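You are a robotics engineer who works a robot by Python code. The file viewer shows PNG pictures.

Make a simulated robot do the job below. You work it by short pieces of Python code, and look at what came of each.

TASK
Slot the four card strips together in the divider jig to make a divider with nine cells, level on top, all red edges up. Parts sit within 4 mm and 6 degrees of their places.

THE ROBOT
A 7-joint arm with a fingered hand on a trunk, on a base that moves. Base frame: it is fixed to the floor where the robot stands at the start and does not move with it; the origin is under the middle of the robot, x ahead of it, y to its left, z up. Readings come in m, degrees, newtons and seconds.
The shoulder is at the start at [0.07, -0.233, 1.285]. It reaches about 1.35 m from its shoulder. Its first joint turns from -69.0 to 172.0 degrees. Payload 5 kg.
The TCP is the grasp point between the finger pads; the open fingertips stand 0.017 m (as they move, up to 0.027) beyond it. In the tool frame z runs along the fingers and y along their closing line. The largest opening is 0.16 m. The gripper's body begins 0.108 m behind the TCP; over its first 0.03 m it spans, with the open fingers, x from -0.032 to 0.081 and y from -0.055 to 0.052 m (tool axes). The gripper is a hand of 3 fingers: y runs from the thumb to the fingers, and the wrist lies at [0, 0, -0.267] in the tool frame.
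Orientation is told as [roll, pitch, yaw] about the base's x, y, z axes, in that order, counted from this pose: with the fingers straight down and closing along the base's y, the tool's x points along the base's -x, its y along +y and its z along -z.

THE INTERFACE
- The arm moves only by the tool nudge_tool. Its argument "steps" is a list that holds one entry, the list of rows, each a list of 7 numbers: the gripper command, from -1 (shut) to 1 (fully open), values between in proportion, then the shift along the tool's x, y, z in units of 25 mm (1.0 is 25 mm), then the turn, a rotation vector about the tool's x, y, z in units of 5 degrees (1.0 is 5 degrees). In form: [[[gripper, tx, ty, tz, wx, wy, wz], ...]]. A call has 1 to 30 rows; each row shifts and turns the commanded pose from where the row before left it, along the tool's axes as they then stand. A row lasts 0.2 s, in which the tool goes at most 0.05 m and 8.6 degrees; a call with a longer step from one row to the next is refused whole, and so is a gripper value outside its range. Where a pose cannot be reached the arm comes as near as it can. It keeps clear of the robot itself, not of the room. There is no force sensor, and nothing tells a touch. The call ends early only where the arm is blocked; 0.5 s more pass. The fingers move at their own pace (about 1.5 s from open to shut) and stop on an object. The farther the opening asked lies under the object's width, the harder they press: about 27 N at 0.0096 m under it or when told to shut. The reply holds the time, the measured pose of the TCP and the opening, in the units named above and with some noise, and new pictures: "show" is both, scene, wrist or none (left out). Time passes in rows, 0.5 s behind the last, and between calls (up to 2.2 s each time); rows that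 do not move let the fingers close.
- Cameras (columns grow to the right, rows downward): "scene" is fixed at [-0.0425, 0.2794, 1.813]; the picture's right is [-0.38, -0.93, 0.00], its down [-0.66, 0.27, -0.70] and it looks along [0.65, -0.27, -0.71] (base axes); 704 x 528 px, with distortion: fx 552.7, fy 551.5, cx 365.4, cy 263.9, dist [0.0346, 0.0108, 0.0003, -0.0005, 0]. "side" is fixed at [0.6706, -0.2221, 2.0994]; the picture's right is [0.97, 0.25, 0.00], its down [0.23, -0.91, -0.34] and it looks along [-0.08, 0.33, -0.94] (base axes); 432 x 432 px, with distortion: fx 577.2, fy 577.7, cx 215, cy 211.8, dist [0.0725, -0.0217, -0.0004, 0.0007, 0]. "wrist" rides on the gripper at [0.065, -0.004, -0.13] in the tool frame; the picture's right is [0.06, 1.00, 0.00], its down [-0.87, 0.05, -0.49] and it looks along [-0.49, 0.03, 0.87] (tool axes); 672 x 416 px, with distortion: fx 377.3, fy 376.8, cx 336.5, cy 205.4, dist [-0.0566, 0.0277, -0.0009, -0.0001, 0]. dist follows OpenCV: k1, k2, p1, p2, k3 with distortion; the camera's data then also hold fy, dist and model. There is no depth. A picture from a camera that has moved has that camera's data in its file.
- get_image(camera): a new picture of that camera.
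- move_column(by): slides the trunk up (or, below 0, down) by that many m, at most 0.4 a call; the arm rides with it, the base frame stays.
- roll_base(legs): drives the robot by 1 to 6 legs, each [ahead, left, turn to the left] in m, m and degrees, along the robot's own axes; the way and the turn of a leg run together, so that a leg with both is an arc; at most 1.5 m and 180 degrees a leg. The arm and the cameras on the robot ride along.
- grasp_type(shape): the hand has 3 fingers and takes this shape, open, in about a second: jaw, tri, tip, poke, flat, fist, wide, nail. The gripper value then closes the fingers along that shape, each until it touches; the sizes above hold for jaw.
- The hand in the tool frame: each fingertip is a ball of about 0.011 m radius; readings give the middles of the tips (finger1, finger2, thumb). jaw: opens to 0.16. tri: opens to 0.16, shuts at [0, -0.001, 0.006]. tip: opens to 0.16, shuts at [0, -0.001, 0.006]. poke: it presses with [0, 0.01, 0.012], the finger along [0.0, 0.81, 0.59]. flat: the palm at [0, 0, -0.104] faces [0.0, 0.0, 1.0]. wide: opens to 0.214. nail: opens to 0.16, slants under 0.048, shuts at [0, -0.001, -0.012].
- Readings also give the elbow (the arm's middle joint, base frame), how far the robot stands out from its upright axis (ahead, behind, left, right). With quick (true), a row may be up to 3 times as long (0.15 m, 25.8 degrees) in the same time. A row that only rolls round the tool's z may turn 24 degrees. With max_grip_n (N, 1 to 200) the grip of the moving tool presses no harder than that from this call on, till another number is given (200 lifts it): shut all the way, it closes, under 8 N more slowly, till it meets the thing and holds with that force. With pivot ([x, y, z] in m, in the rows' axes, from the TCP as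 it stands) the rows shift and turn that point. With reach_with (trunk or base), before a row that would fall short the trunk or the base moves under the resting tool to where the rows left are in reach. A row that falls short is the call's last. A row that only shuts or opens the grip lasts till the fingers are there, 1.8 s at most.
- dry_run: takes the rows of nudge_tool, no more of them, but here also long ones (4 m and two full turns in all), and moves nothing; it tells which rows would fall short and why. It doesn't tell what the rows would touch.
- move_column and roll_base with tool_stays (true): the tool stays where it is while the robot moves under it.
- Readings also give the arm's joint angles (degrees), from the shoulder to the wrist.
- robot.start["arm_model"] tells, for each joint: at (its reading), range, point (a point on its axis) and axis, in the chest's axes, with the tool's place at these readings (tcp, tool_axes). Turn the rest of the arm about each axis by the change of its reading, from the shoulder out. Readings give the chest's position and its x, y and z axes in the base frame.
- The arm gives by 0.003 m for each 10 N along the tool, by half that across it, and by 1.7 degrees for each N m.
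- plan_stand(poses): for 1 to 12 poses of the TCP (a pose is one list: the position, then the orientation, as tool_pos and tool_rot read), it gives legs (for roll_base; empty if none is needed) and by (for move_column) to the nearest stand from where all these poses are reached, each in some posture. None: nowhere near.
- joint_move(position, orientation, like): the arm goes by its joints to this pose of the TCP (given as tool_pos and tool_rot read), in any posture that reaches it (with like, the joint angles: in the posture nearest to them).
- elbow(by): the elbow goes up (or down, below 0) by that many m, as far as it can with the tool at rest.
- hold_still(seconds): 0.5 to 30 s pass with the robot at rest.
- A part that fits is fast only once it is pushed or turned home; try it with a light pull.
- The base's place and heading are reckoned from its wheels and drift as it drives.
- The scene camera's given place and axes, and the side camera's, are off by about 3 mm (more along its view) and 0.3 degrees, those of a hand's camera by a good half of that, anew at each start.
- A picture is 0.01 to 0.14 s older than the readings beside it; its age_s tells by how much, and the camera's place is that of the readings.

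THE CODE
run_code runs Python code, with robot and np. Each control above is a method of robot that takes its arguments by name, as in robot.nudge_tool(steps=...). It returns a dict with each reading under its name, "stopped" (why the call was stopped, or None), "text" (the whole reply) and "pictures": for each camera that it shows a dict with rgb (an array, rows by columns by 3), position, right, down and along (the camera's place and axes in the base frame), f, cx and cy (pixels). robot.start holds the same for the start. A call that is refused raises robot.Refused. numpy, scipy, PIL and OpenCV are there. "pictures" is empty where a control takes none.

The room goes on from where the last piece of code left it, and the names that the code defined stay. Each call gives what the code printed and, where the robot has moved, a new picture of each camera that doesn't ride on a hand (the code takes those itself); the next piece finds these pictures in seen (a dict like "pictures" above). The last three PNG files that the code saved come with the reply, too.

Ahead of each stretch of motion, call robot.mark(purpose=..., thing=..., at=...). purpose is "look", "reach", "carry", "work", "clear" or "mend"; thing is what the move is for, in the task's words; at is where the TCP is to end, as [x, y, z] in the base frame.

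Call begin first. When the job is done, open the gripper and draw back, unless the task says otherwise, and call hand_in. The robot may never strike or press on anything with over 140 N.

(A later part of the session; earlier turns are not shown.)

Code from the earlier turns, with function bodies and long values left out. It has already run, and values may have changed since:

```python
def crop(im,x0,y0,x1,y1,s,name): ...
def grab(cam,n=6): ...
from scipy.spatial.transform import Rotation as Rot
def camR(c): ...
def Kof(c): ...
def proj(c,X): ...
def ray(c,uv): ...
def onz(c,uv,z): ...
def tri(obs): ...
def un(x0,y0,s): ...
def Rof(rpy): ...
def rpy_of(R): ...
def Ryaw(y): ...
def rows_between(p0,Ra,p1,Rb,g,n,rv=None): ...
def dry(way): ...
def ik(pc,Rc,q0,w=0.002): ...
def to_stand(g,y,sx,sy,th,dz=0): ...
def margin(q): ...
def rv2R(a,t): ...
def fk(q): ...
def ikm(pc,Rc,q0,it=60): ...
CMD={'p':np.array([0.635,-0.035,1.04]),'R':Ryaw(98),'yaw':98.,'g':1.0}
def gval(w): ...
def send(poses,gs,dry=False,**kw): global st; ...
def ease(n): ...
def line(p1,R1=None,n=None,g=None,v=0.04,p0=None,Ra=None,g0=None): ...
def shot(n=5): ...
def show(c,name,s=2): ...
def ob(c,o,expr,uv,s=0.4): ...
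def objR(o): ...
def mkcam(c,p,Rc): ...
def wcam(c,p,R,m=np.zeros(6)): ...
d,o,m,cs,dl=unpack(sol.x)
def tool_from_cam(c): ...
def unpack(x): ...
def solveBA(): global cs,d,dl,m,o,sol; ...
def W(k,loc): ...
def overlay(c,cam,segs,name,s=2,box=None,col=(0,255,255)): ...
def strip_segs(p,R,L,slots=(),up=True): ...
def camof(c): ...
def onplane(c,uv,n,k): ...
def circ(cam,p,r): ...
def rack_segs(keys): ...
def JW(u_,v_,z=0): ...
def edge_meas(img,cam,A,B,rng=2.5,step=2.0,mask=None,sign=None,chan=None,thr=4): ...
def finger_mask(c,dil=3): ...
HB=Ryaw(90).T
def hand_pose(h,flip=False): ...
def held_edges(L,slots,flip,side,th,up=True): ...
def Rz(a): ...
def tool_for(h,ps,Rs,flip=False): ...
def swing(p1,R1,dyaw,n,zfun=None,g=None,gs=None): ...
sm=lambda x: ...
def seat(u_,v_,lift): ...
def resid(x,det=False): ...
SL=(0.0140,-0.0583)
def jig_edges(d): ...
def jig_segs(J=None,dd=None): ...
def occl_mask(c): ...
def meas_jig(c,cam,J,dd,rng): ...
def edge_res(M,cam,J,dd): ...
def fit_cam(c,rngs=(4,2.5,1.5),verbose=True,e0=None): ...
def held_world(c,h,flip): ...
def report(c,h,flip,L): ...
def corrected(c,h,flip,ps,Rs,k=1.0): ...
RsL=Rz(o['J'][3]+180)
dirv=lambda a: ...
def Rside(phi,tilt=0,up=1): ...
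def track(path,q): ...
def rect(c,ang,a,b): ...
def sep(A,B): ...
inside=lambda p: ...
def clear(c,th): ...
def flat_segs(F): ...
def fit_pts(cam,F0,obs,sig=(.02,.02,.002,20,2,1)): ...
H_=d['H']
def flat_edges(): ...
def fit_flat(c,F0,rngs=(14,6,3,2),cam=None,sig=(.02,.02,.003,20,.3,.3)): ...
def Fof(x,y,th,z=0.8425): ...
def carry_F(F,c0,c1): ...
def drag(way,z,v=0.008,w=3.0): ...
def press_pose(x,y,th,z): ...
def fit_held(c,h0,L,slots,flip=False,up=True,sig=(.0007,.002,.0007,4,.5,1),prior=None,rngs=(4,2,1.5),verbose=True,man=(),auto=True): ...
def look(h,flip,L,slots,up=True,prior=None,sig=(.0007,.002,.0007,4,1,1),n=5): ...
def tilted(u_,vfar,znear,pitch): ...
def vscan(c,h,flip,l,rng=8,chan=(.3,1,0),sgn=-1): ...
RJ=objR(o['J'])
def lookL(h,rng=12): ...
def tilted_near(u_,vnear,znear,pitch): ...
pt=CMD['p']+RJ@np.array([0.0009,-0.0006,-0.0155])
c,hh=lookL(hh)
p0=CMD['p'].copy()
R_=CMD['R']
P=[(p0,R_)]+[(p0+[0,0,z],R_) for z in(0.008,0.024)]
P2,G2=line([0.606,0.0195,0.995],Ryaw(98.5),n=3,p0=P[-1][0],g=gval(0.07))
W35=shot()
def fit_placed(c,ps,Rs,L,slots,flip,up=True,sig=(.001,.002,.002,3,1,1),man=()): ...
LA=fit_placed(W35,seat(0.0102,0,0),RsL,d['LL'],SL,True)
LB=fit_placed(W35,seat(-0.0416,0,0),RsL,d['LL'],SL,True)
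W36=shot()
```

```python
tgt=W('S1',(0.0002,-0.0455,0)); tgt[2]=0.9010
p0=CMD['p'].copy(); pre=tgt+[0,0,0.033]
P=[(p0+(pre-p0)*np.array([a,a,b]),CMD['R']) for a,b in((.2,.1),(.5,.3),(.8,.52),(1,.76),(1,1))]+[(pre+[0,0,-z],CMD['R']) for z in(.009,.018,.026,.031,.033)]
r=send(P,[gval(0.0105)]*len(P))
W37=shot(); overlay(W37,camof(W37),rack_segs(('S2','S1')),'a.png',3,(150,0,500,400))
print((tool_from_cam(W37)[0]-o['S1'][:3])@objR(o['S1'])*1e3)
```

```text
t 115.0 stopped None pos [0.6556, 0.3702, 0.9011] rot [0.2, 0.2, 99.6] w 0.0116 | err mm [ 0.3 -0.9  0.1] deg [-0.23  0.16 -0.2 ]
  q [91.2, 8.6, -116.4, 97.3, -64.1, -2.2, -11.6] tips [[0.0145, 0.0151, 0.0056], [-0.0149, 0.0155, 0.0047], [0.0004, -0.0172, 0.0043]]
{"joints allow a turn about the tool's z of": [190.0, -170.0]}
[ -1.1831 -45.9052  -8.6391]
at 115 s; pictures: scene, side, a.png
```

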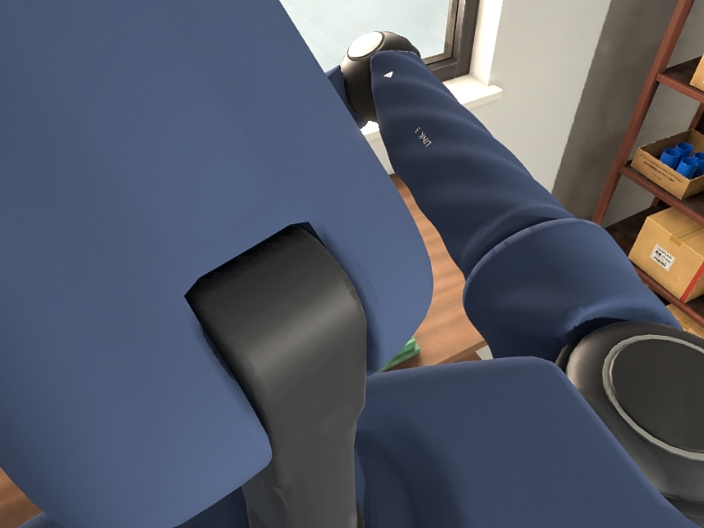

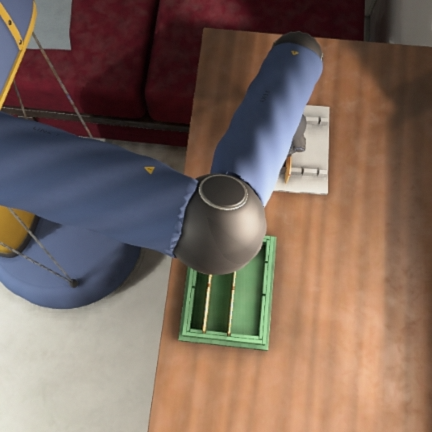

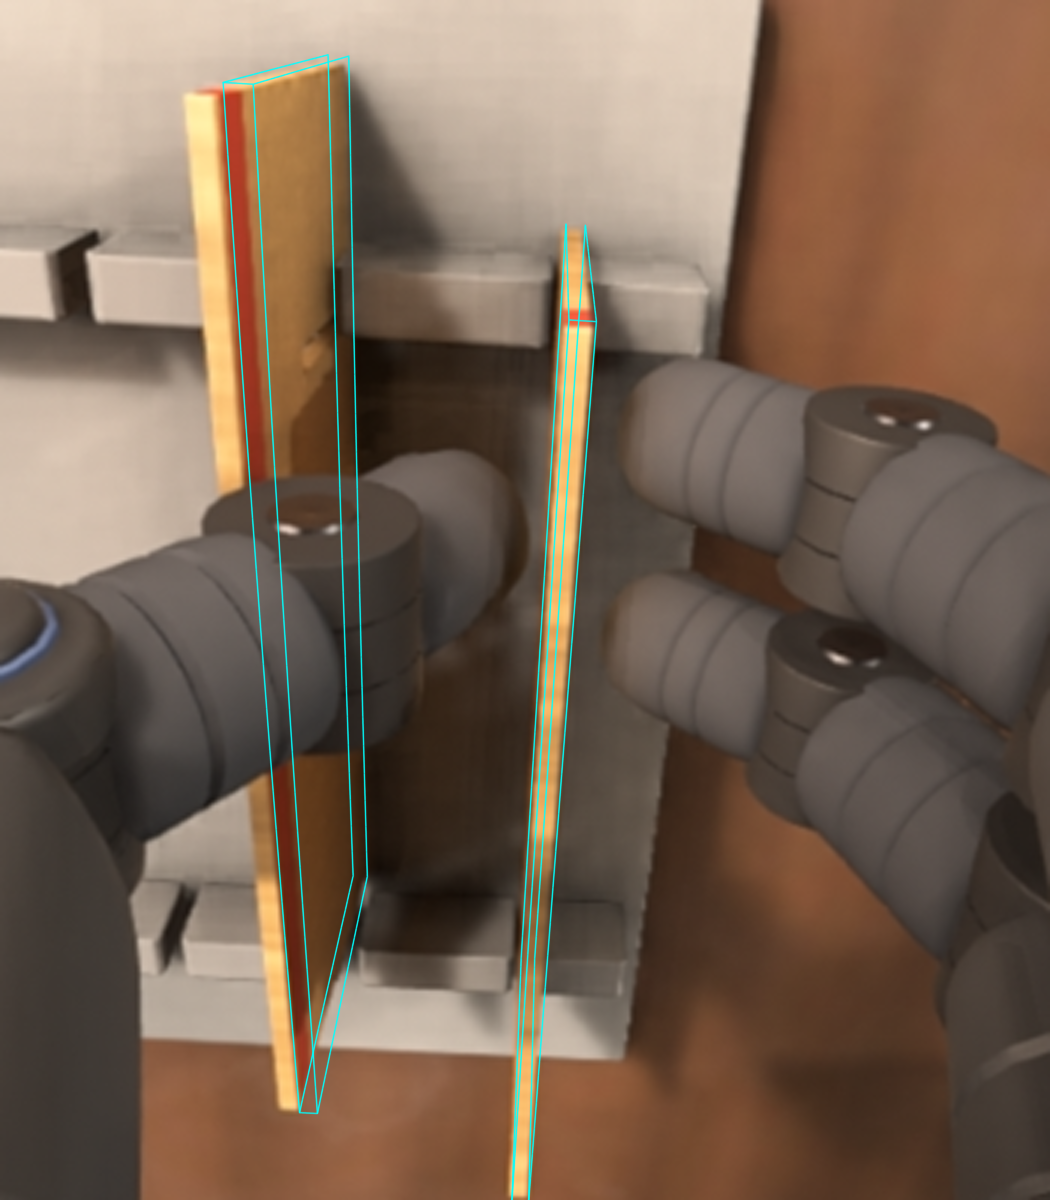

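```python
r=send([(CMD['p'],CMD['R'])]*2,[-1.0]*2,max_grip_n=8)
p_,R_=tool_from_cam(W37); hp=R_.T@(o['S1'][:3]-p_); print('from the rack',hp)
RsA=Rz(o['J'][3]+90); SS1=(-0.0107,0.0412)
robot.mark(purpose="carry",thing="short card strip",at=JW(0.045,-0.014,0.027).tolist())
p0=CMD['p'].copy()
r=send([(p0+[0,0,z],CMD['R']) for z in(0.005,0.014,0.028,0.048,0.069,0.084)],[-1]*6)
W38=shot(5)
LS_=d['LS']/2
def ends(c,h,rng=10):
    A=[((0,-LS_,-0.0012),vscan(c,h,False,(0,-LS_,-0.0012),rng,chan=(0,1,0),sgn=1),.3),((0,LS_,0),vscan(c,h,False,(0,LS_,0),rng,chan=(1,.5,-.3)),.25)]
    return [a for a in A if a[1] is not None and 3<a[1]<412]
h0=np.r_[hp[0],0.0005,hp[2],3,0,0]; man=ends(W38,h0); print(man)
hS=fit_held(W38,h0,d['LS'],SS1,up=False,sig=(.0007,.002,.0007,4,1,1.5),man=man,auto=False,rngs=(7,4,2,1.5))
TC=wcam(W38,np.zeros(3),np.eye(3),m)
overlay(W38,TC,strip_segs(*hand_pose(hS),d['LS'],SS1,up=False),'a.png',6,(290,50,400,230)); overlay(W38,TC,strip_segs(*hand_pose(hS),d['LS'],SS1,up=False),'b.png',6,(280,230,390,416))
```

```text
t 116.4 stopped None pos [0.6557, 0.3702, 0.9013] rot [0.2, 0.2, 99.6] w 0.0006 | err mm [ 0.4 -0.9  0.3] deg [-0.23  0.16 -0.2 ]
  q [91.2, 8.6, -116.4, 97.3, -64.1, -2.2, -11.6] tips [[0.0147, 0.0092, 0.0056], [-0.0146, 0.0097, 0.0062], [-0.0003, -0.0118, 0.0039]]
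{"joints allow a turn about the tool's z of": [190.0, -170.0]}
from the rack [-0.0459 -0.0011 -0.0088]
t 118.1 stopped None pos [0.6569, 0.3699, 0.9853] rot [0.2, 0.1, 99.6] w 0.0007 | err mm [ 1.6 -1.2  0.3] deg [-0.13  0.18 -0.2 ]
  q [96.9, 10.0, -112.8, 101.2, -67.7, 2.4, -9.2] tips [[0.0147, 0.0092, 0.0056], [-0.0146, 0.0097, 0.0062], [-0.0003, -0.0118, 0.0039]]
{"joints allow a turn about the tool's z of": [180.0, -170.0]}
[((0, np.float64(-0.07842107859376005), -0.0012), np.float64(109.51225619147324), 0.3), ((0, np.float64(0.07842107859376005), 0), np.float64(400.61170041231054), 0.25)]
held: xyz mm [-46.87  -0.1   -9.25] roll,pitch,yaw [ 3.04  0.29 -0.36] th 2.98 {'bot': (44, -0.01, 0.17), 'endv': (16, 0.16, 0.26), 'topred': (63, 0.13, 0.29), 'topsil': (77, -0.02, 0.44)} man [-0.03 -0.05]
at 118 s; pictures: scene, side, a.png, b.png
```

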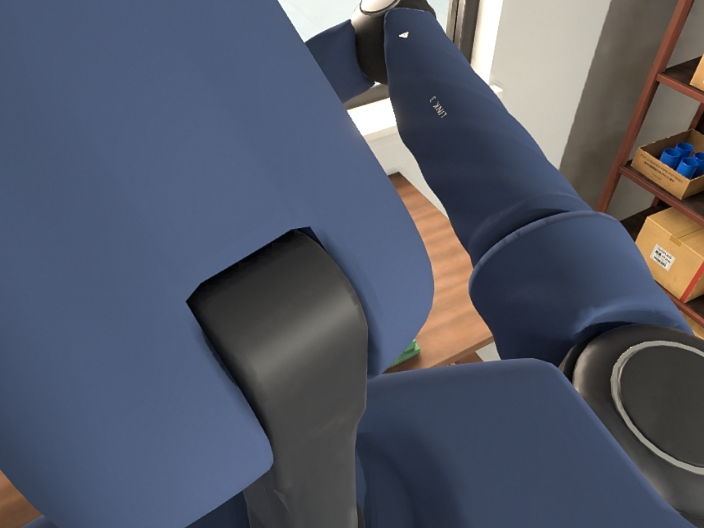

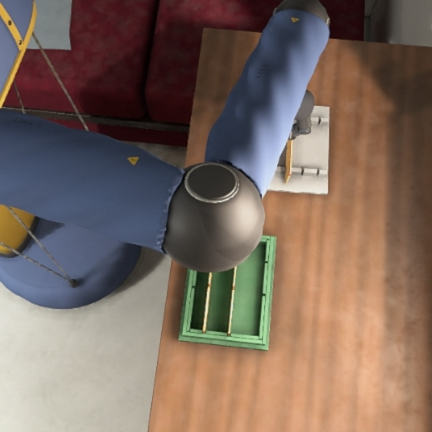

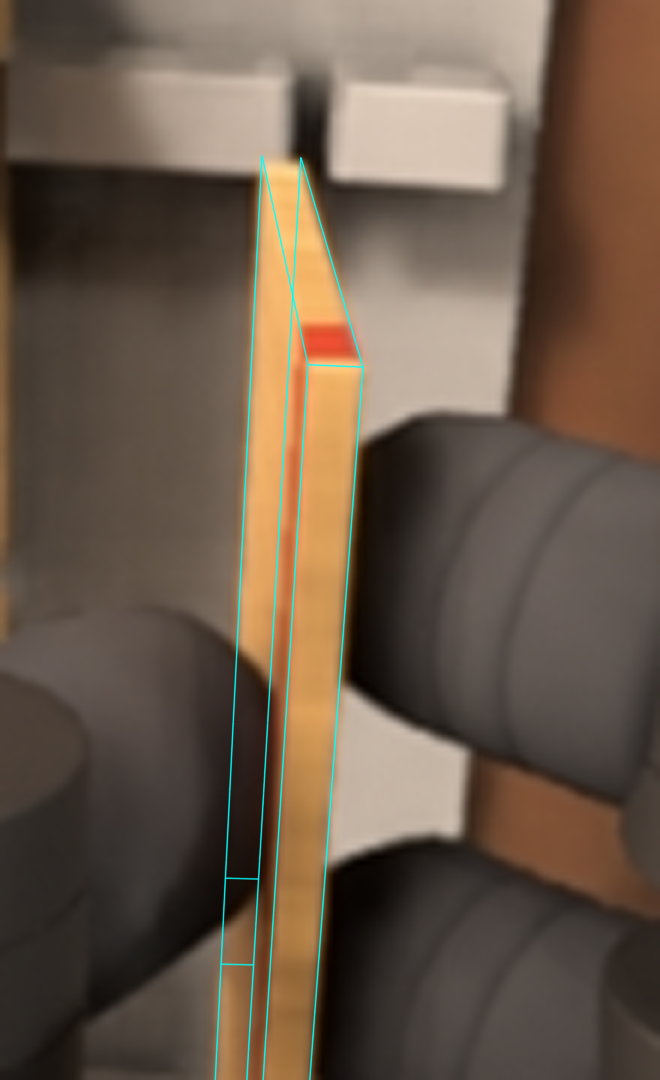

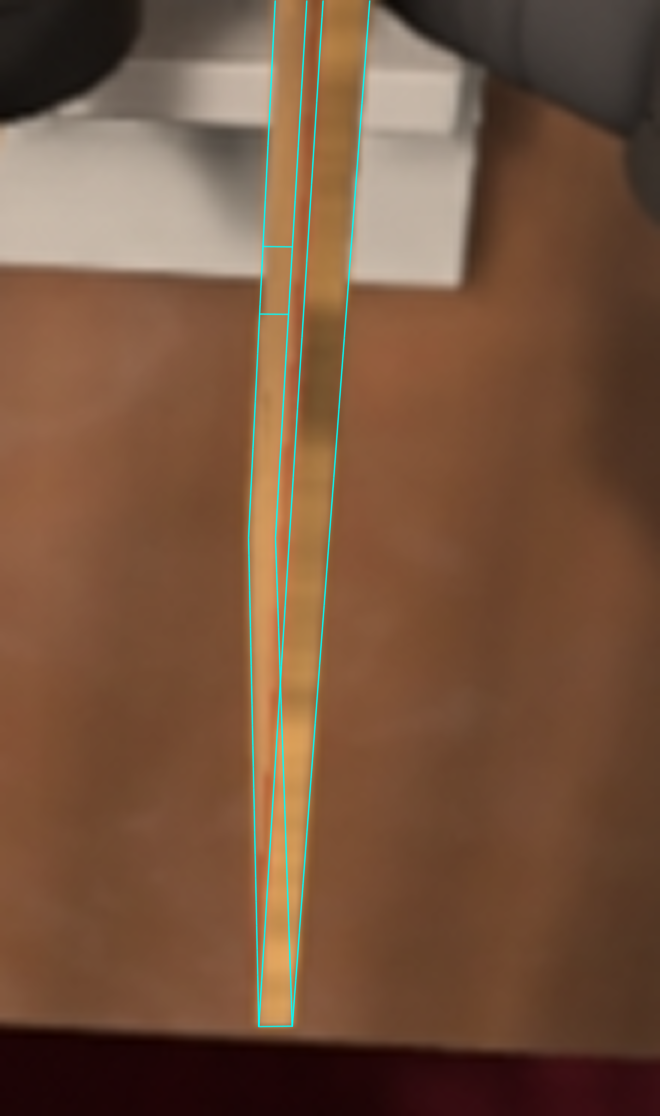

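```python
def ends(c,h,rng=10):
    A=[((0,-LS_,-0.0012),vscan(c,h,False,(0,-LS_,-0.0012),rng,chan=(0,1,0),sgn=1),.3),((0,LS_,0),vscan(c,h,False,(0,LS_,0),rng,chan=(1,.3,-.6)),.25),((0,-LS_,-H_),vscan(c,h,False,(0,-LS_,-H_),6,chan=(1,0,-.6),sgn=1),.3)]
    return [a for a in A if a[1] is not None and 3<a[1]<412]
def lookS(h,SS,sig=(.001,.002,.001,4,2,1.5),rng=10):
    c=shot(5); fit_cam(c); man=ends(c,h,rng); print([round(float(a[1]),2) for a in man])
    h=fit_held(c,h,d['LS'],SS,up=False,sig=sig,man=man,auto=False); report(c,h,False,d['LS']); return c,h
hS=fit_held(W38,hS,d['LS'],SS1,up=False,sig=(.001,.002,.001,4,1,1.5),man=ends(W38,hS),auto=False)
pt,Rt=tool_for(hS,seat(-0.0005,-0.014,H_+0.009),RsA); print(pt,rpy_of(Rt))
P,G=swing(pt,Rt,88.4,17)
print(send(P,G,dry=True)['text'])
r=send(P,G)
c,hh=lookS(hS,SS1); W39=c
LW=[(seat(0.0098,0,0),RsL),(seat(-0.042,0.0002,0),RsL)]
def all_segs(c,h,SS): return jig_segs()+sum([strip_segs(*a,d['LL'],SL) for a in LW],[])+strip_segs(*held_world(c,h,False),d['LS'],SS,up=False)
overlay(c,c['cam'],all_segs(c,hh,SS1),'a.png',2); show(c,'b.png')
```

```text
held: xyz mm [-47.09  -0.07  -8.74] roll,pitch,yaw [ 3.06 -0.   -0.35] th 2.98 {'bot': (43, -0.02, 0.16), 'endv': (16, 0.21, 0.25), 'topred': (63, 0.11, 0.29), 'topsil': (77, -0.05, 0.44)} man [ 0.04 -0.02 -0.08]
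[0.6796 0.0445 0.9776] [   3.0612    0.0208 -172.1987]
every row is in reach
fingertips at the last pose, as now bent (base frame): [[0.695, 0.038, 0.973], [0.666, 0.033, 0.973], [0.678, 0.056, 0.973]]
t 121.9 stopped None pos [0.677, 0.0449, 0.9784] rot [3.1, -0.3, -172.3] w 0.0014 | err mm [-2.6  0.4  0.8] deg [-0.08  0.31 -0.1 ]
  q [104.7, 36.5, -126.2, 110.6, -63.5, 0.4, -116.8] tips [[0.0147, 0.0092, 0.0056], [-0.0146, 0.0097, 0.0062], [-0.0003, -0.0118, 0.0039]]
{"joints allow a turn about the tool's z of": [290.0, -60.0]}
cam corr mm [1.03 1.76 0.54] deg [-0.38  0.26  0.06] {'ai': (62, 0.17, 0.06), 'ao': (112, -0.13, 0.26), 'bi': (30, 0.23, 0.07), 'bo': (30, -0.07, 0.18), 'gv': (12, -0.22, 0.15)}
[110.52, 397.2, 74.3]
held: xyz mm [-47.11   0.54  -8.4 ] roll,pitch,yaw [ 2.79  1.27 -1.18] th 3.0 {'bot': (35, -0.09, 0.41), 'endv': (16, 0.22, 0.18), 'topred': (95, -0.06, 0.1), 'topsil': (83, 0.02, 0.23)} man [ 0.04 -0.01 -0.07]
   top mid [ -0.25 -12.55 104.17]
   bot +y [-78.03 -14.53  44.87]
   bot -y [ 78.79 -12.26  46.53]
   top +y [-78.66 -13.68 103.34]
   top -y [ 78.16 -11.42 105.  ]
at 122 s; pictures: scene, side, a.png, b.png
```

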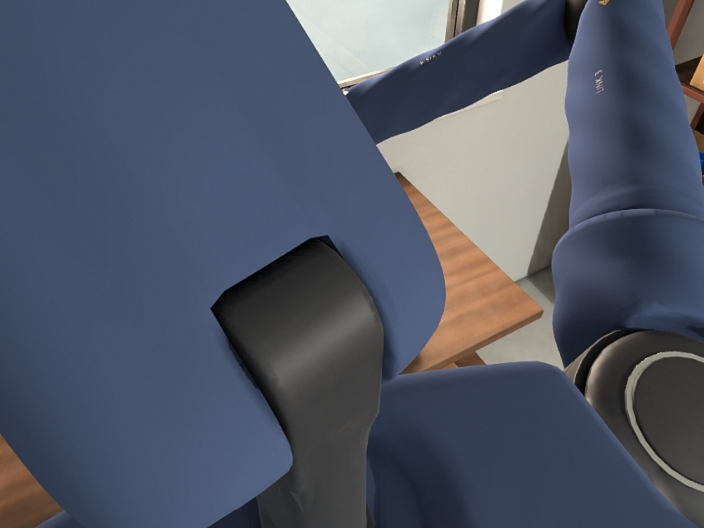

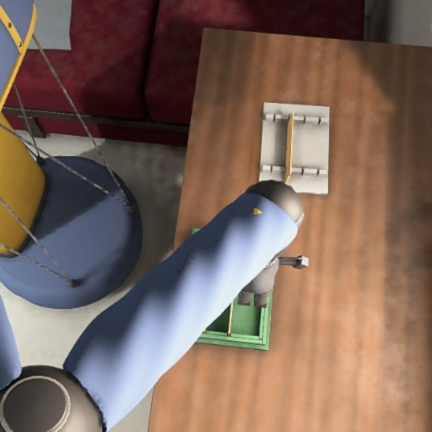

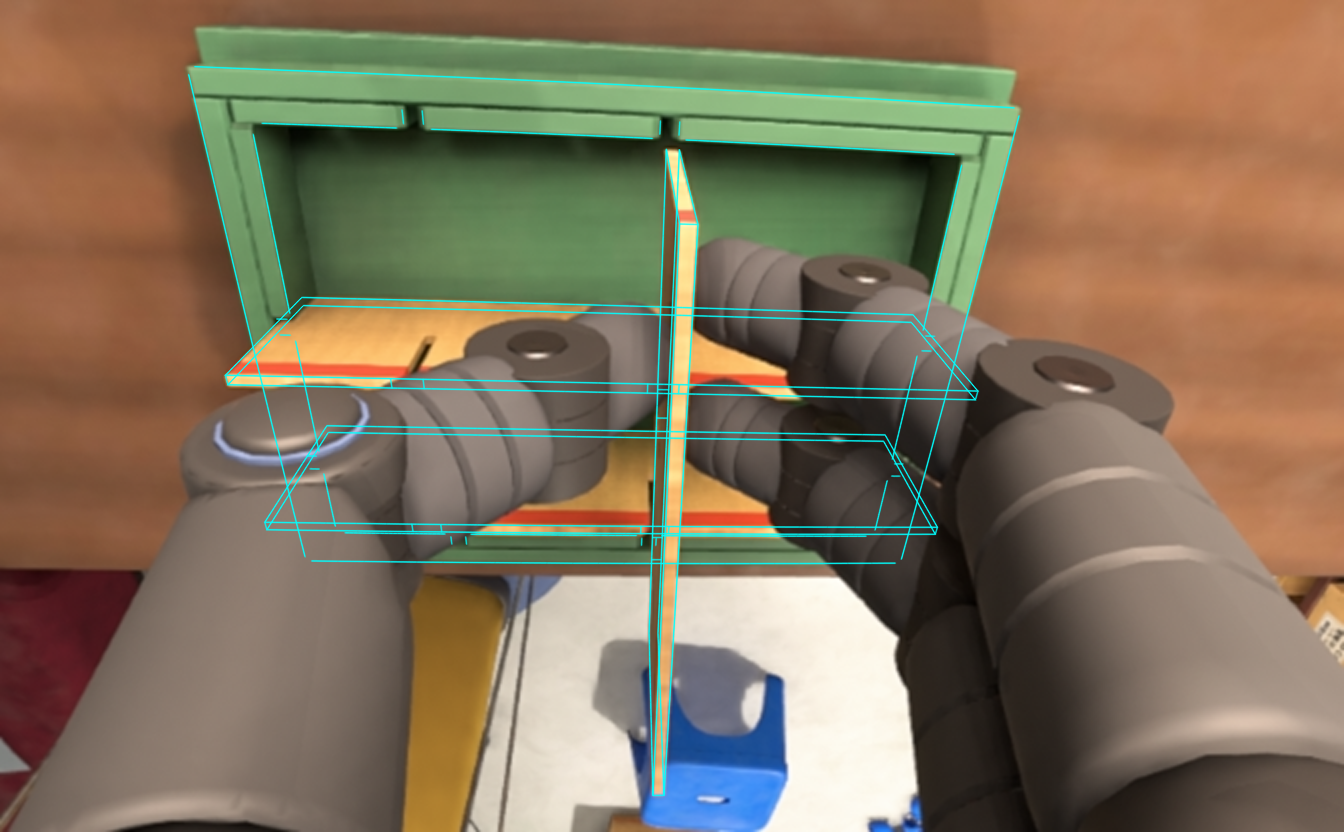

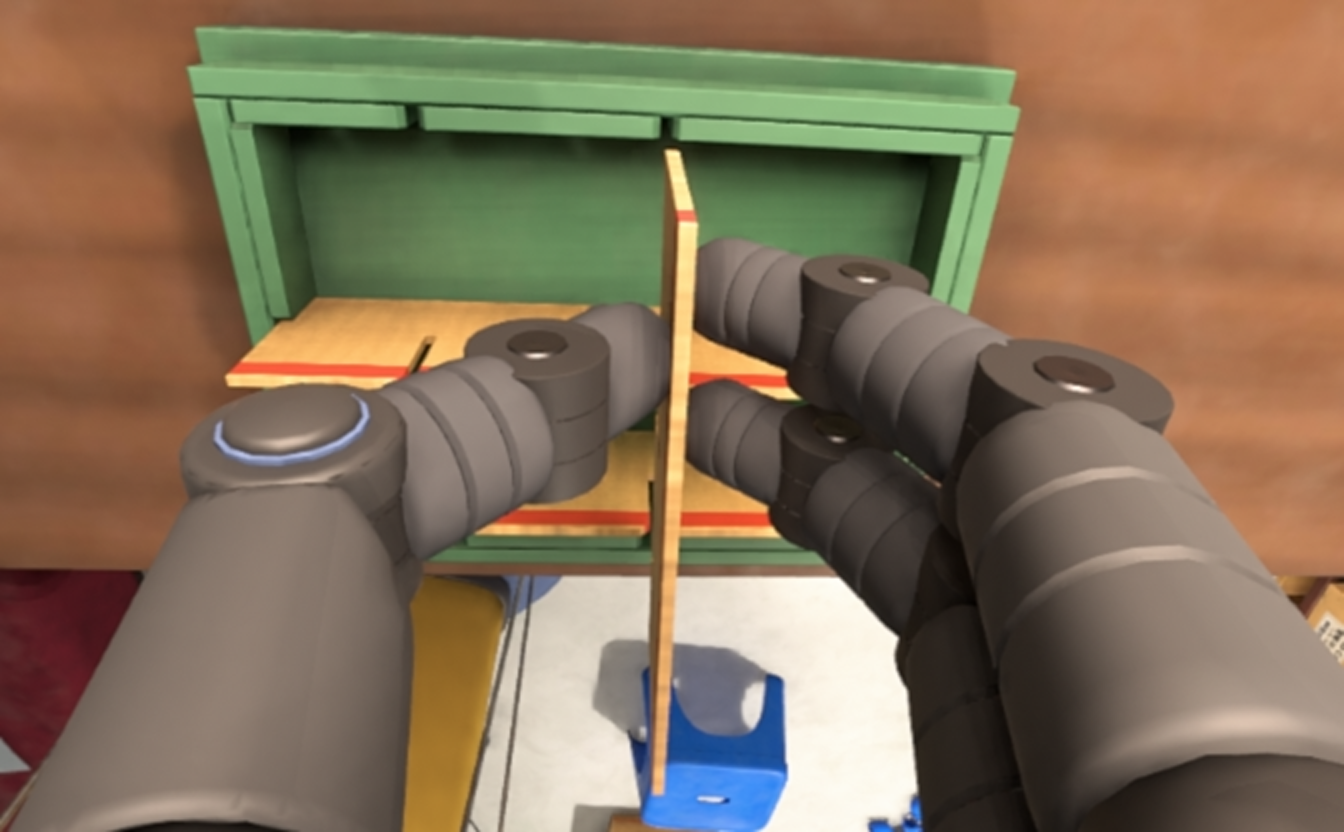

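```python
_he=held_edges
NEAR=[True]
def held_edges(L,slots,flip,side,th,up=True):
    E=_he(L,slots,flip,side,th,up)
    if not up and NEAR[0]: E+=[('nearv',(s*th/2,-L/2,-d['H']+.003),(s*th/2,-L/2,-0.013),1) for s in(-side,)]+[('nearv2',(side*th/2,-L/2,-d['H']+.003),(side*th/2,-L/2,-0.013),1.5)]
    return E
hh=fit_held(c,hh,d['LS'],SS1,up=False,sig=(.001,.002,.001,4,2,1.5),man=ends(c,hh),auto=False,rngs=(2,1.5)); report(c,hh,False,d['LS'])
overlay(c,c['cam'],all_segs(c,hh,SS1),'a.png',9,(295,40,385,140)); overlay(c,c['cam'],all_segs(c,hh,SS1),'b.png',9,(280,210,380,310))
pt,Rt=corrected(c,hh,False,seat(-0.0004,-0.0141,H_+0.003),RsA,k=0.9)
r=send(*line(pt,Rt,n=3))
c,hh=lookS(hh,SS1); overlay(c,c['cam'],all_segs(c,hh,SS1),'c.png',4,(220,30,440,330))
```

```text
held: xyz mm [-47.12   0.54  -8.33] roll,pitch,yaw [ 2.81  1.26 -1.19] th 3.01 {'bot': (35, -0.04, 0.4), 'endv': (16, 0.22, 0.17), 'nearv': (8, -0.02, 0.09), 'nearv2': (8, -0.55, 0.15), 'topred': (95, -0.05, 0.1), 'topsil': (83, 0.01, 0.24)} man [ 0.09 -0.02 -0.01]
   top mid [ -0.27 -12.56 104.11]
   bot +y [-78.06 -14.53  44.82]
   bot -y [ 78.76 -12.24  46.45]
   top +y [-78.67 -13.7  103.29]
   top -y [ 78.14 -11.41 104.92]
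t 122.7 stopped None pos [0.6782, 0.043, 0.9696] rot [2.5, -0.7, -172.9] w 0.0014 | err mm [-1.4  0.6  0.5] deg [-0.17  0.15  0.05]
  q [103.9, 36.9, -126.2, 109.9, -62.9, 0.6, -117.2] tips [[0.0147, 0.0092, 0.0056], [-0.0146, 0.0097, 0.0062], [-0.0003, -0.0118, 0.0039]]
{"joints allow a turn about the tool's z of": [290.0, -60.0]}
cam corr mm [-0.22  1.09 -0.43] deg [-0.52  0.03 -0.03] {'ao': (78, -0.02, 0.28), 'bi': (31, 0.19, 0.09), 'bo': (37, -0.13, 0.17), 'gv': (9, -0.19, 0.68)}
[110.46, 397.24, 74.25]
held: xyz mm [-47.1    0.53  -8.4 ] roll,pitch,yaw [ 2.87  1.25 -1.19] th 3.01 {'bot': (35, 0.04, 0.28), 'endv': (4, 0.63, 0.32), 'nearv': (8, 0.03, 0.09), 'nearv2': (8, -0.39, 0.2), 'topred': (95, -0.04, 0.11), 'topsil': (88, 0.02, 0.21)} man [ 0.05 -0.01 -0.  ]
   top mid [ -2.31 -14.95  95.23]
   bot +y [-80.34 -15.2   36.23]
   bot -y [ 76.5  -14.7   37.26]
   top +y [-80.73 -15.19  94.71]
   top -y [ 76.11 -14.7   95.74]
at 123 s; pictures: scene, side, a.png, b.png, c.png
```

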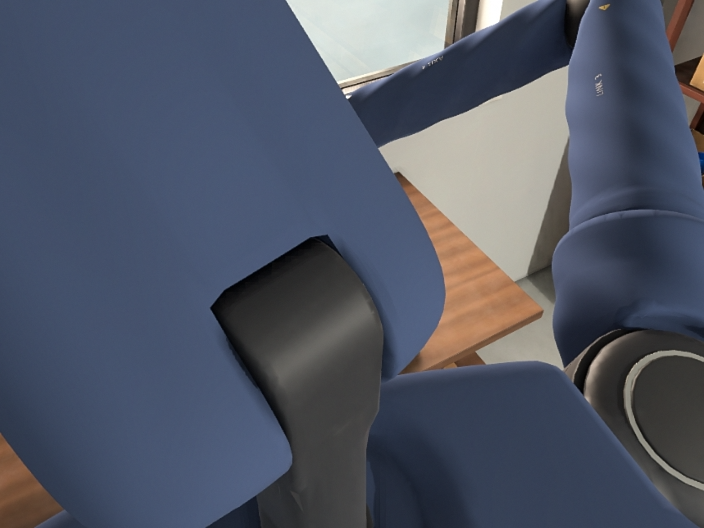

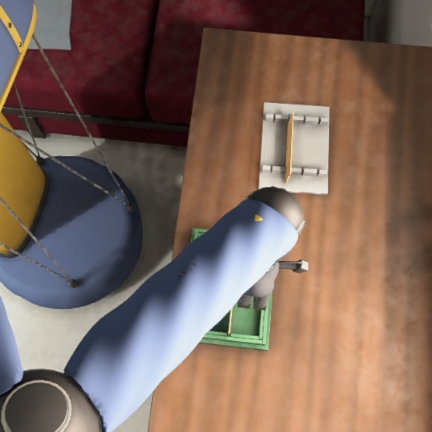

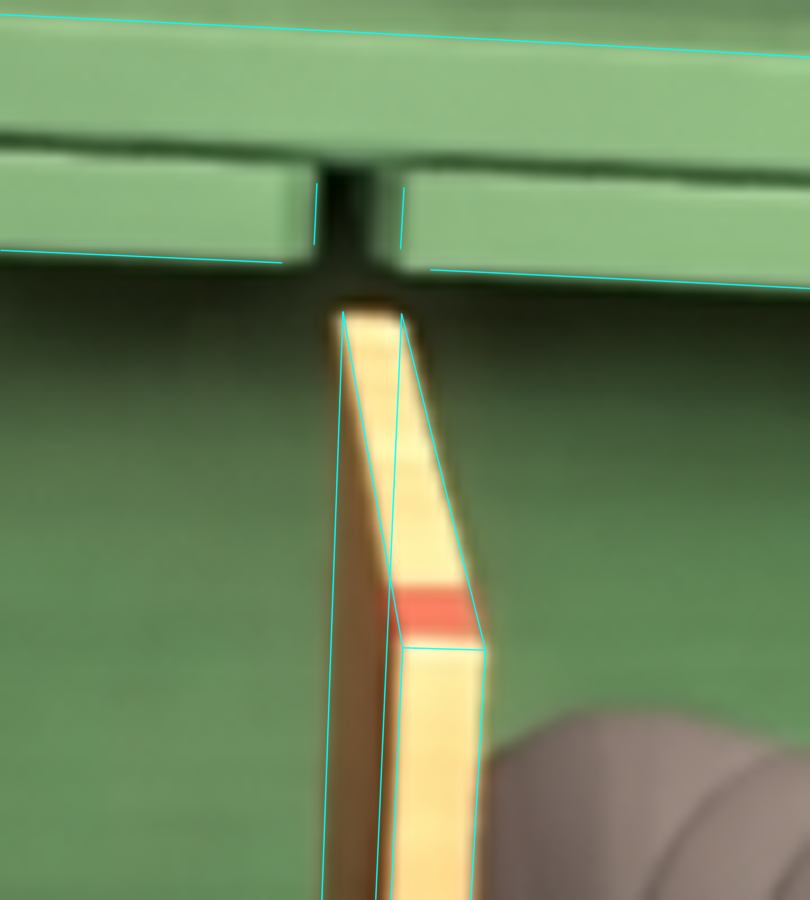

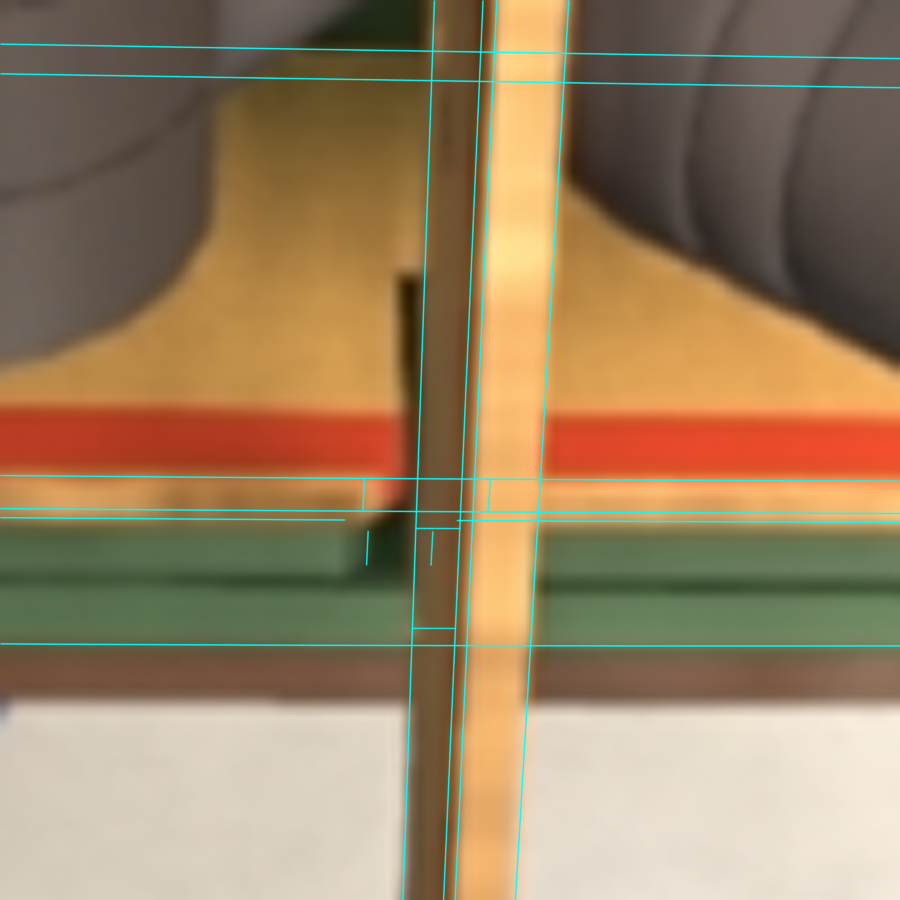

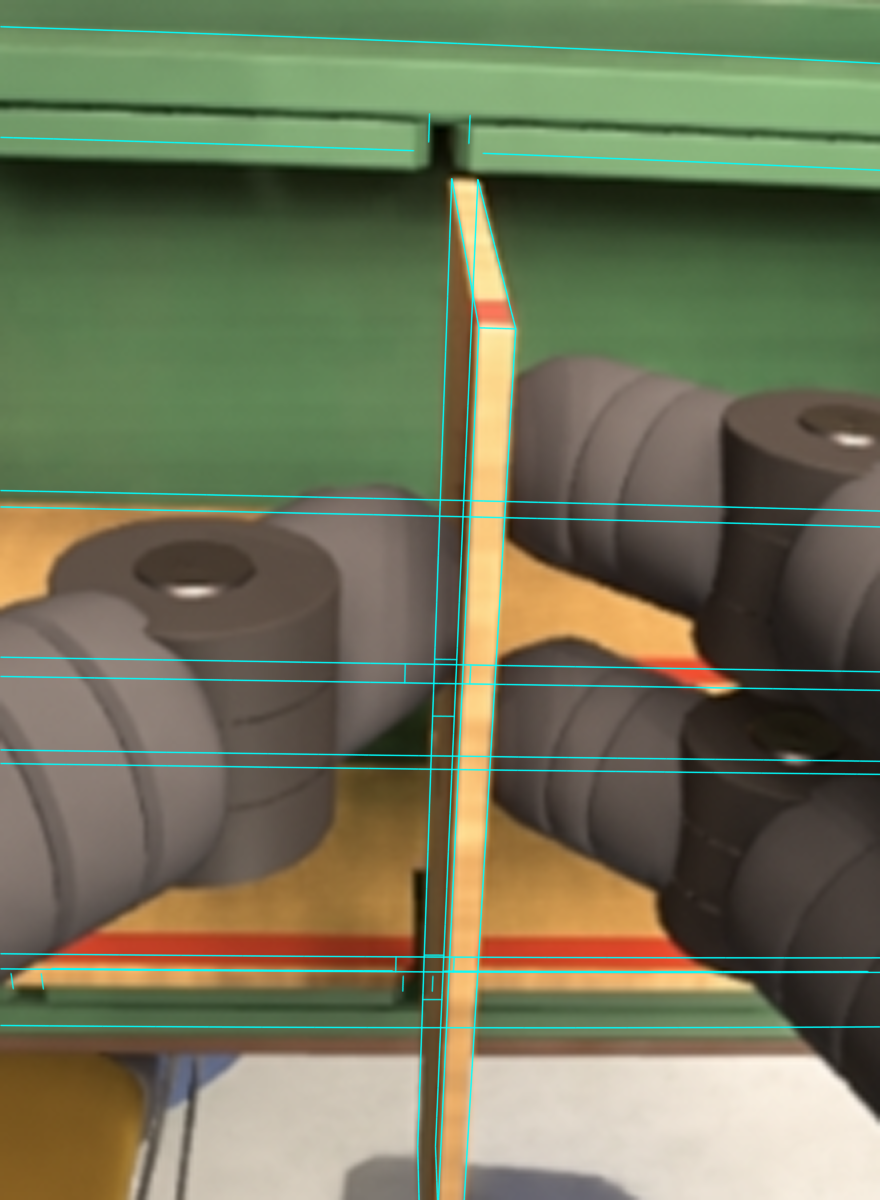

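```python
c=shot(5)
fit_cam(c,rngs=(10,6,4,2.5,1.5))
overlay(c,c['cam'],all_segs(c,hh,SS1),'ov.png',2,(0,0,672,416))
show(c,'raw.png')
```

```text
cam corr mm [ 1.73  1.46 -0.54] deg [-0.51 -0.2   0.  ] {'ai': (66, 0.16, 0.29), 'ao': (82, -0.12, 0.24), 'bi': (30, 0.2, 0.12), 'bo': (34, -0.15, 0.21), 'gv': (13, -0.13, 0.66)}
at 123 s; pictures: ov.png, raw.png
```

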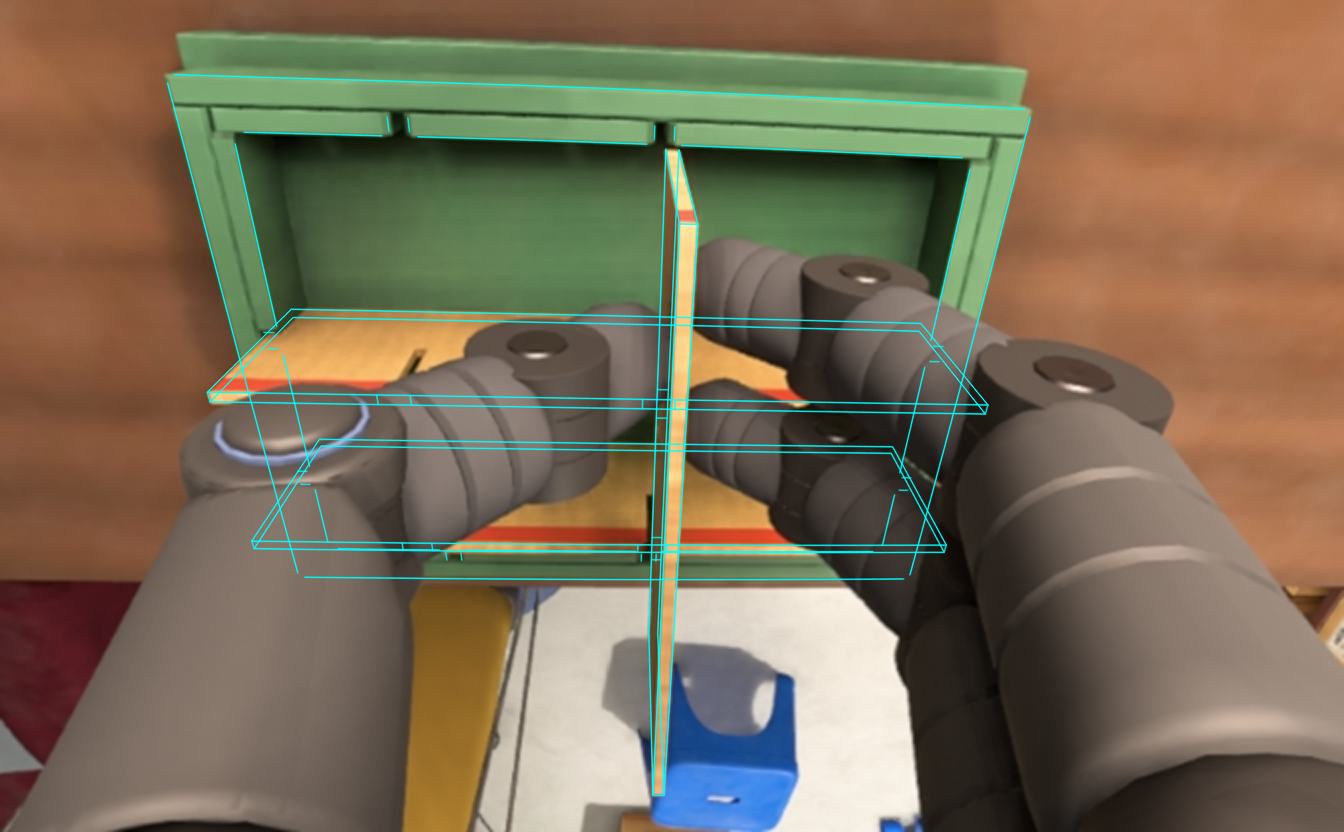

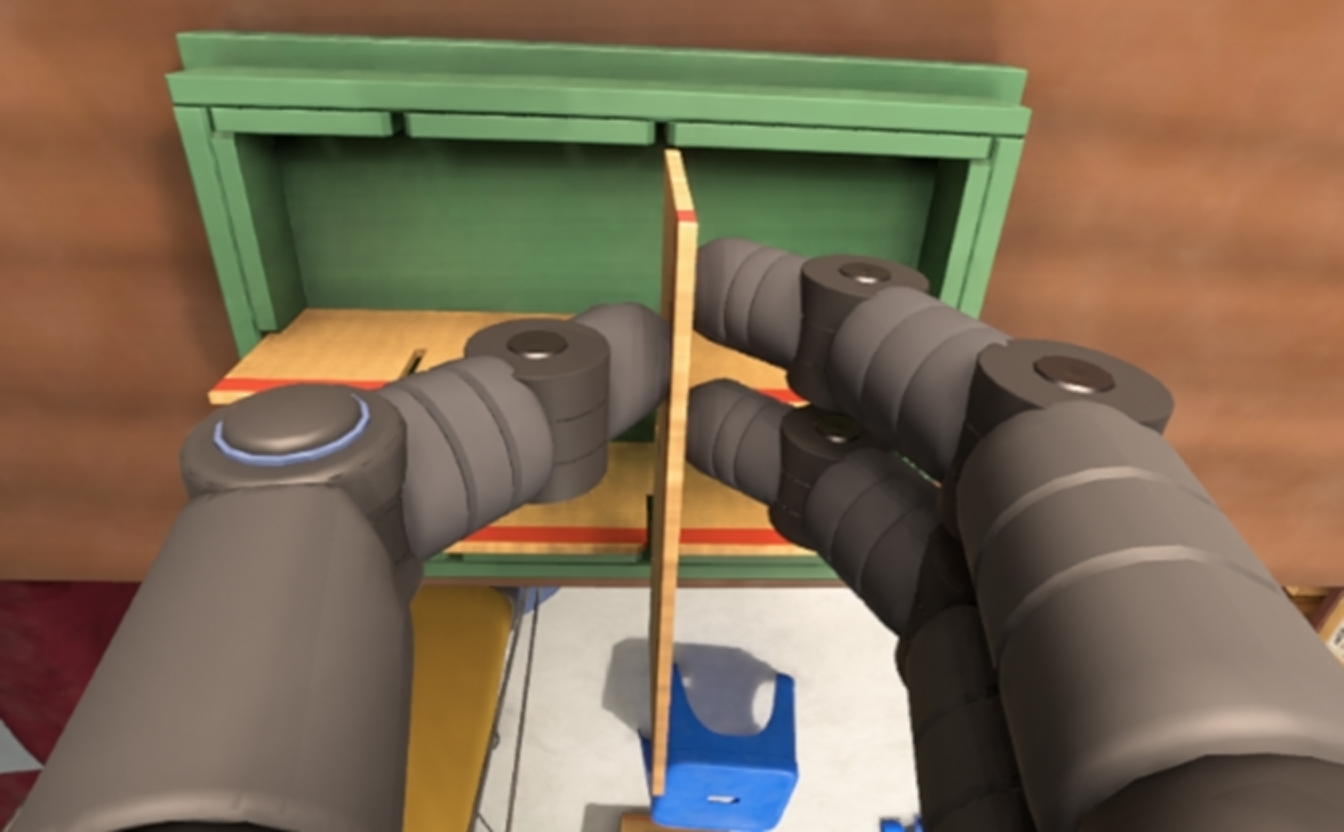

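```python
_fc=fit_cam
def fit_cam(c,rngs=(10,6,4,2.5,1.5),verbose=True,e0=None): return _fc(c,rngs,verbose,e0)
c,hh=lookS(hh,SS1)
overlay(c,c['cam'],all_segs(c,hh,SS1),'ov.png',10,(300,45,370,125))
overlay(c,c['cam'],[],'ov2.png',10,(165,45,235,85))
overlay(c,c['cam'],all_segs(c,hh,SS1),'ov3.png',10,(295,235,365,305))
print(SS1,SL,d)
```

```text
cam corr mm [ 1.52  1.48 -0.51] deg [-0.51 -0.36  0.01] {'ai': (66, 0.16, 0.24), 'ao': (82, -0.13, 0.21), 'bi': (30, 0.22, 0.12), 'bo': (29, -0.18, 0.27), 'gv': (11, -0.1, 0.59)}
[110.45, 397.24, 74.22]
held: xyz mm [-47.09   0.53  -8.43] roll,pitch,yaw [ 2.88  1.26 -1.18] th 3.02 {'bot': (35, 0.04, 0.28), 'endv': (4, 0.65, 0.34), 'nearv': (8, 0.03, 0.09), 'nearv2': (8, -0.49, 0.19), 'topred': (95, -0.05, 0.11), 'topsil': (87, 0.02, 0.23)} man [ 0.06 -0.01 -0.01]
   top mid [ -0.58 -14.85  94.85]
   bot +y [-78.2  -15.19  35.31]
   bot -y [ 78.62 -14.58  37.43]
   top +y [-78.99 -15.16  93.79]
   top -y [ 77.83 -14.54  95.91]
(-0.0107, 0.0412) (0.014, -0.0583) {'ao': np.float64(0.08685139136578918), 'bo': np.float64(0.11669595261507841), 'am': np.float64(0.07928614800706696), 'bm': np.float64(0.10877236928805653), 'ai': np.float64(0.0728285454964509), 'bi': np.float64(0.1027273109556627), 'ab': np.float64(0.09492239906734369), 'bb': np.float64(0.12453072825400131), 'h': 0.0238, 'u1': -0.0412, 'u2': 0.0107, 'v1': -0.0143, 'v2': 0.0578, 'LL': np.float64(0.21669488736679762), 'LS': np.float64(0.1568421571875201), 'H': np.float64(0.05848250401343239), 'sA': np.float64(0.01383801037620621), 'sB': np.float64(-0.058568524331575195), 'sw': np.float64(0.00450871186203032), 'ka': np.float64(0.07993673766576667), 'kb': np.float64(0.11500359414034769), 'hb': np.float64(0.023959429638428332), 'gw': np.float64(0.002763906371094103), 'jt': np.float64(0.01622551127311266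)}
at 123 s; pictures: ov.png, ov2.png, ov3.png
```

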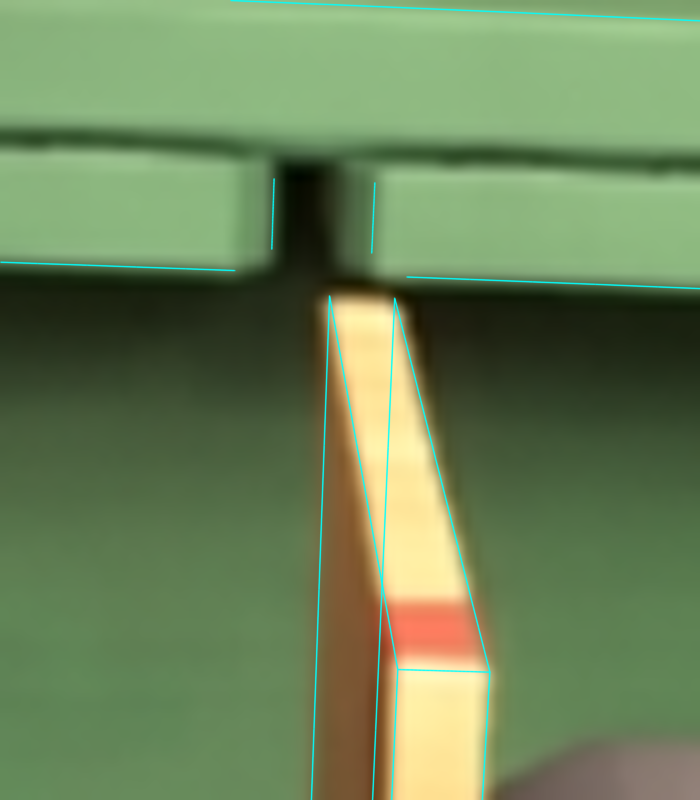

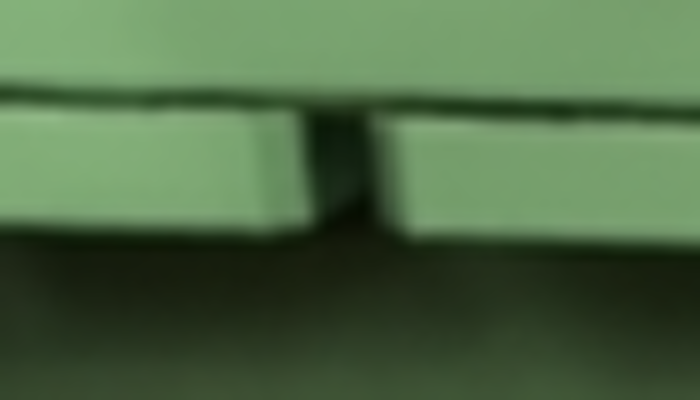

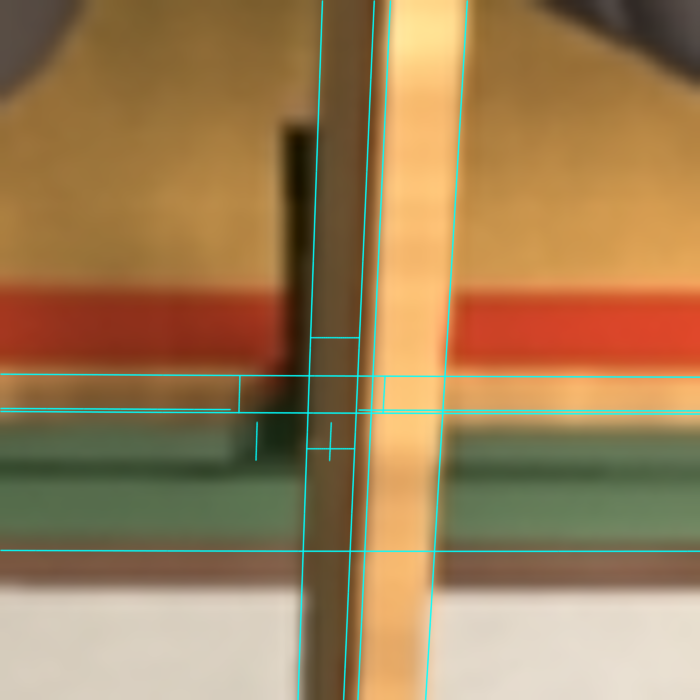

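```python
V1=-0.0138; U0=-0.0002
pa,Ra_=corrected(c,hh,False,seat(U0,V1,H_+0.000),RsA)
pb,Rb_=corrected(c,hh,False,seat(U0,V1,0.0335),RsA)
print(pa-CMD['p'],pb-CMD['p'],np.degrees(Rot.from_matrix(Ra_@CMD['R'].T).as_rotvec()))
robot.mark(purpose='work',thing='first short card strip',at=[float(a) for a in corrected(c,hh,False,seat(U0,V1,0),RsA)[0]])
P1,G1=line(pa,Ra_,n=2); P2,G2=line(pb,Rb_,n=6,p0=pa,Ra=Ra_)
send(P1+P2,G1+G2,max_grip_n=8)
c,hh=lookS(hh,SS1)
overlay(c,c['cam'],all_segs(c,hh,SS1),'ov.png',2,(0,0,672,416))
overlay(c,c['cam'],all_segs(c,hh,SS1),'ov2.png',8,(290,15,380,125))
```

```text
[ 0.0001  0.0009 -0.0023] [ 0.0001  0.0009 -0.0273] [-0.0863  0.771  -0.2235]
t 124.8 stopped None pos [0.6799, 0.0434, 0.9411] rot [2.5, -1.3, -173.4] w 0.0011 | err mm [ 0.2  0.1 -0.7] deg [-0.16 -0.02 -0.23]
  q [100.5, 36.7, -124.8, 108.1, -63.4, -0.8, -117.8] tips [[0.0147, 0.0092, 0.0056], [-0.0146, 0.0097, 0.0062], [-0.0003, -0.0118, 0.0039]]
{"joints allow a turn about the tool's z of": [290.0, -60.0]}
cam corr mm [ 0.   -0.62 -0.25] deg [-0.26  0.11  0.01] {'ai': (73, 0.12, 0.07), 'ao': (121, -0.11, 0.27), 'bi': (32, 0.26, 0.06), 'bo': (33, -0.09, 0.18), 'gv': (7, -0.52, 0.26)}
[110.37, 397.44, 74.83]
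held: xyz mm [-47.23   0.61  -8.12] roll,pitch,yaw [ 3.02  1.01 -1.11] th 3.02 {'bot': (29, 0.02, 0.25), 'endv': (6, 0.24, 0.42), 'nearv': (8, 0.06, 0.07), 'nearv2': (8, -0.47, 0.15), 'topred': (94, -0.07, 0.14), 'topsil': (95, 0.04, 0.2)} man [ 0.05  0.01 -0.02]
   top mid [ -0.55 -14.52  66.5 ]
   bot +y [-79.43 -13.73   8.65]
   bot -y [ 77.41 -14.83   7.4 ]
   top +y [-78.96 -13.97  67.13]
   top -y [ 77.87 -15.07  65.88]
at 125 s; pictures: scene, side, ov.png, ov2.png
```

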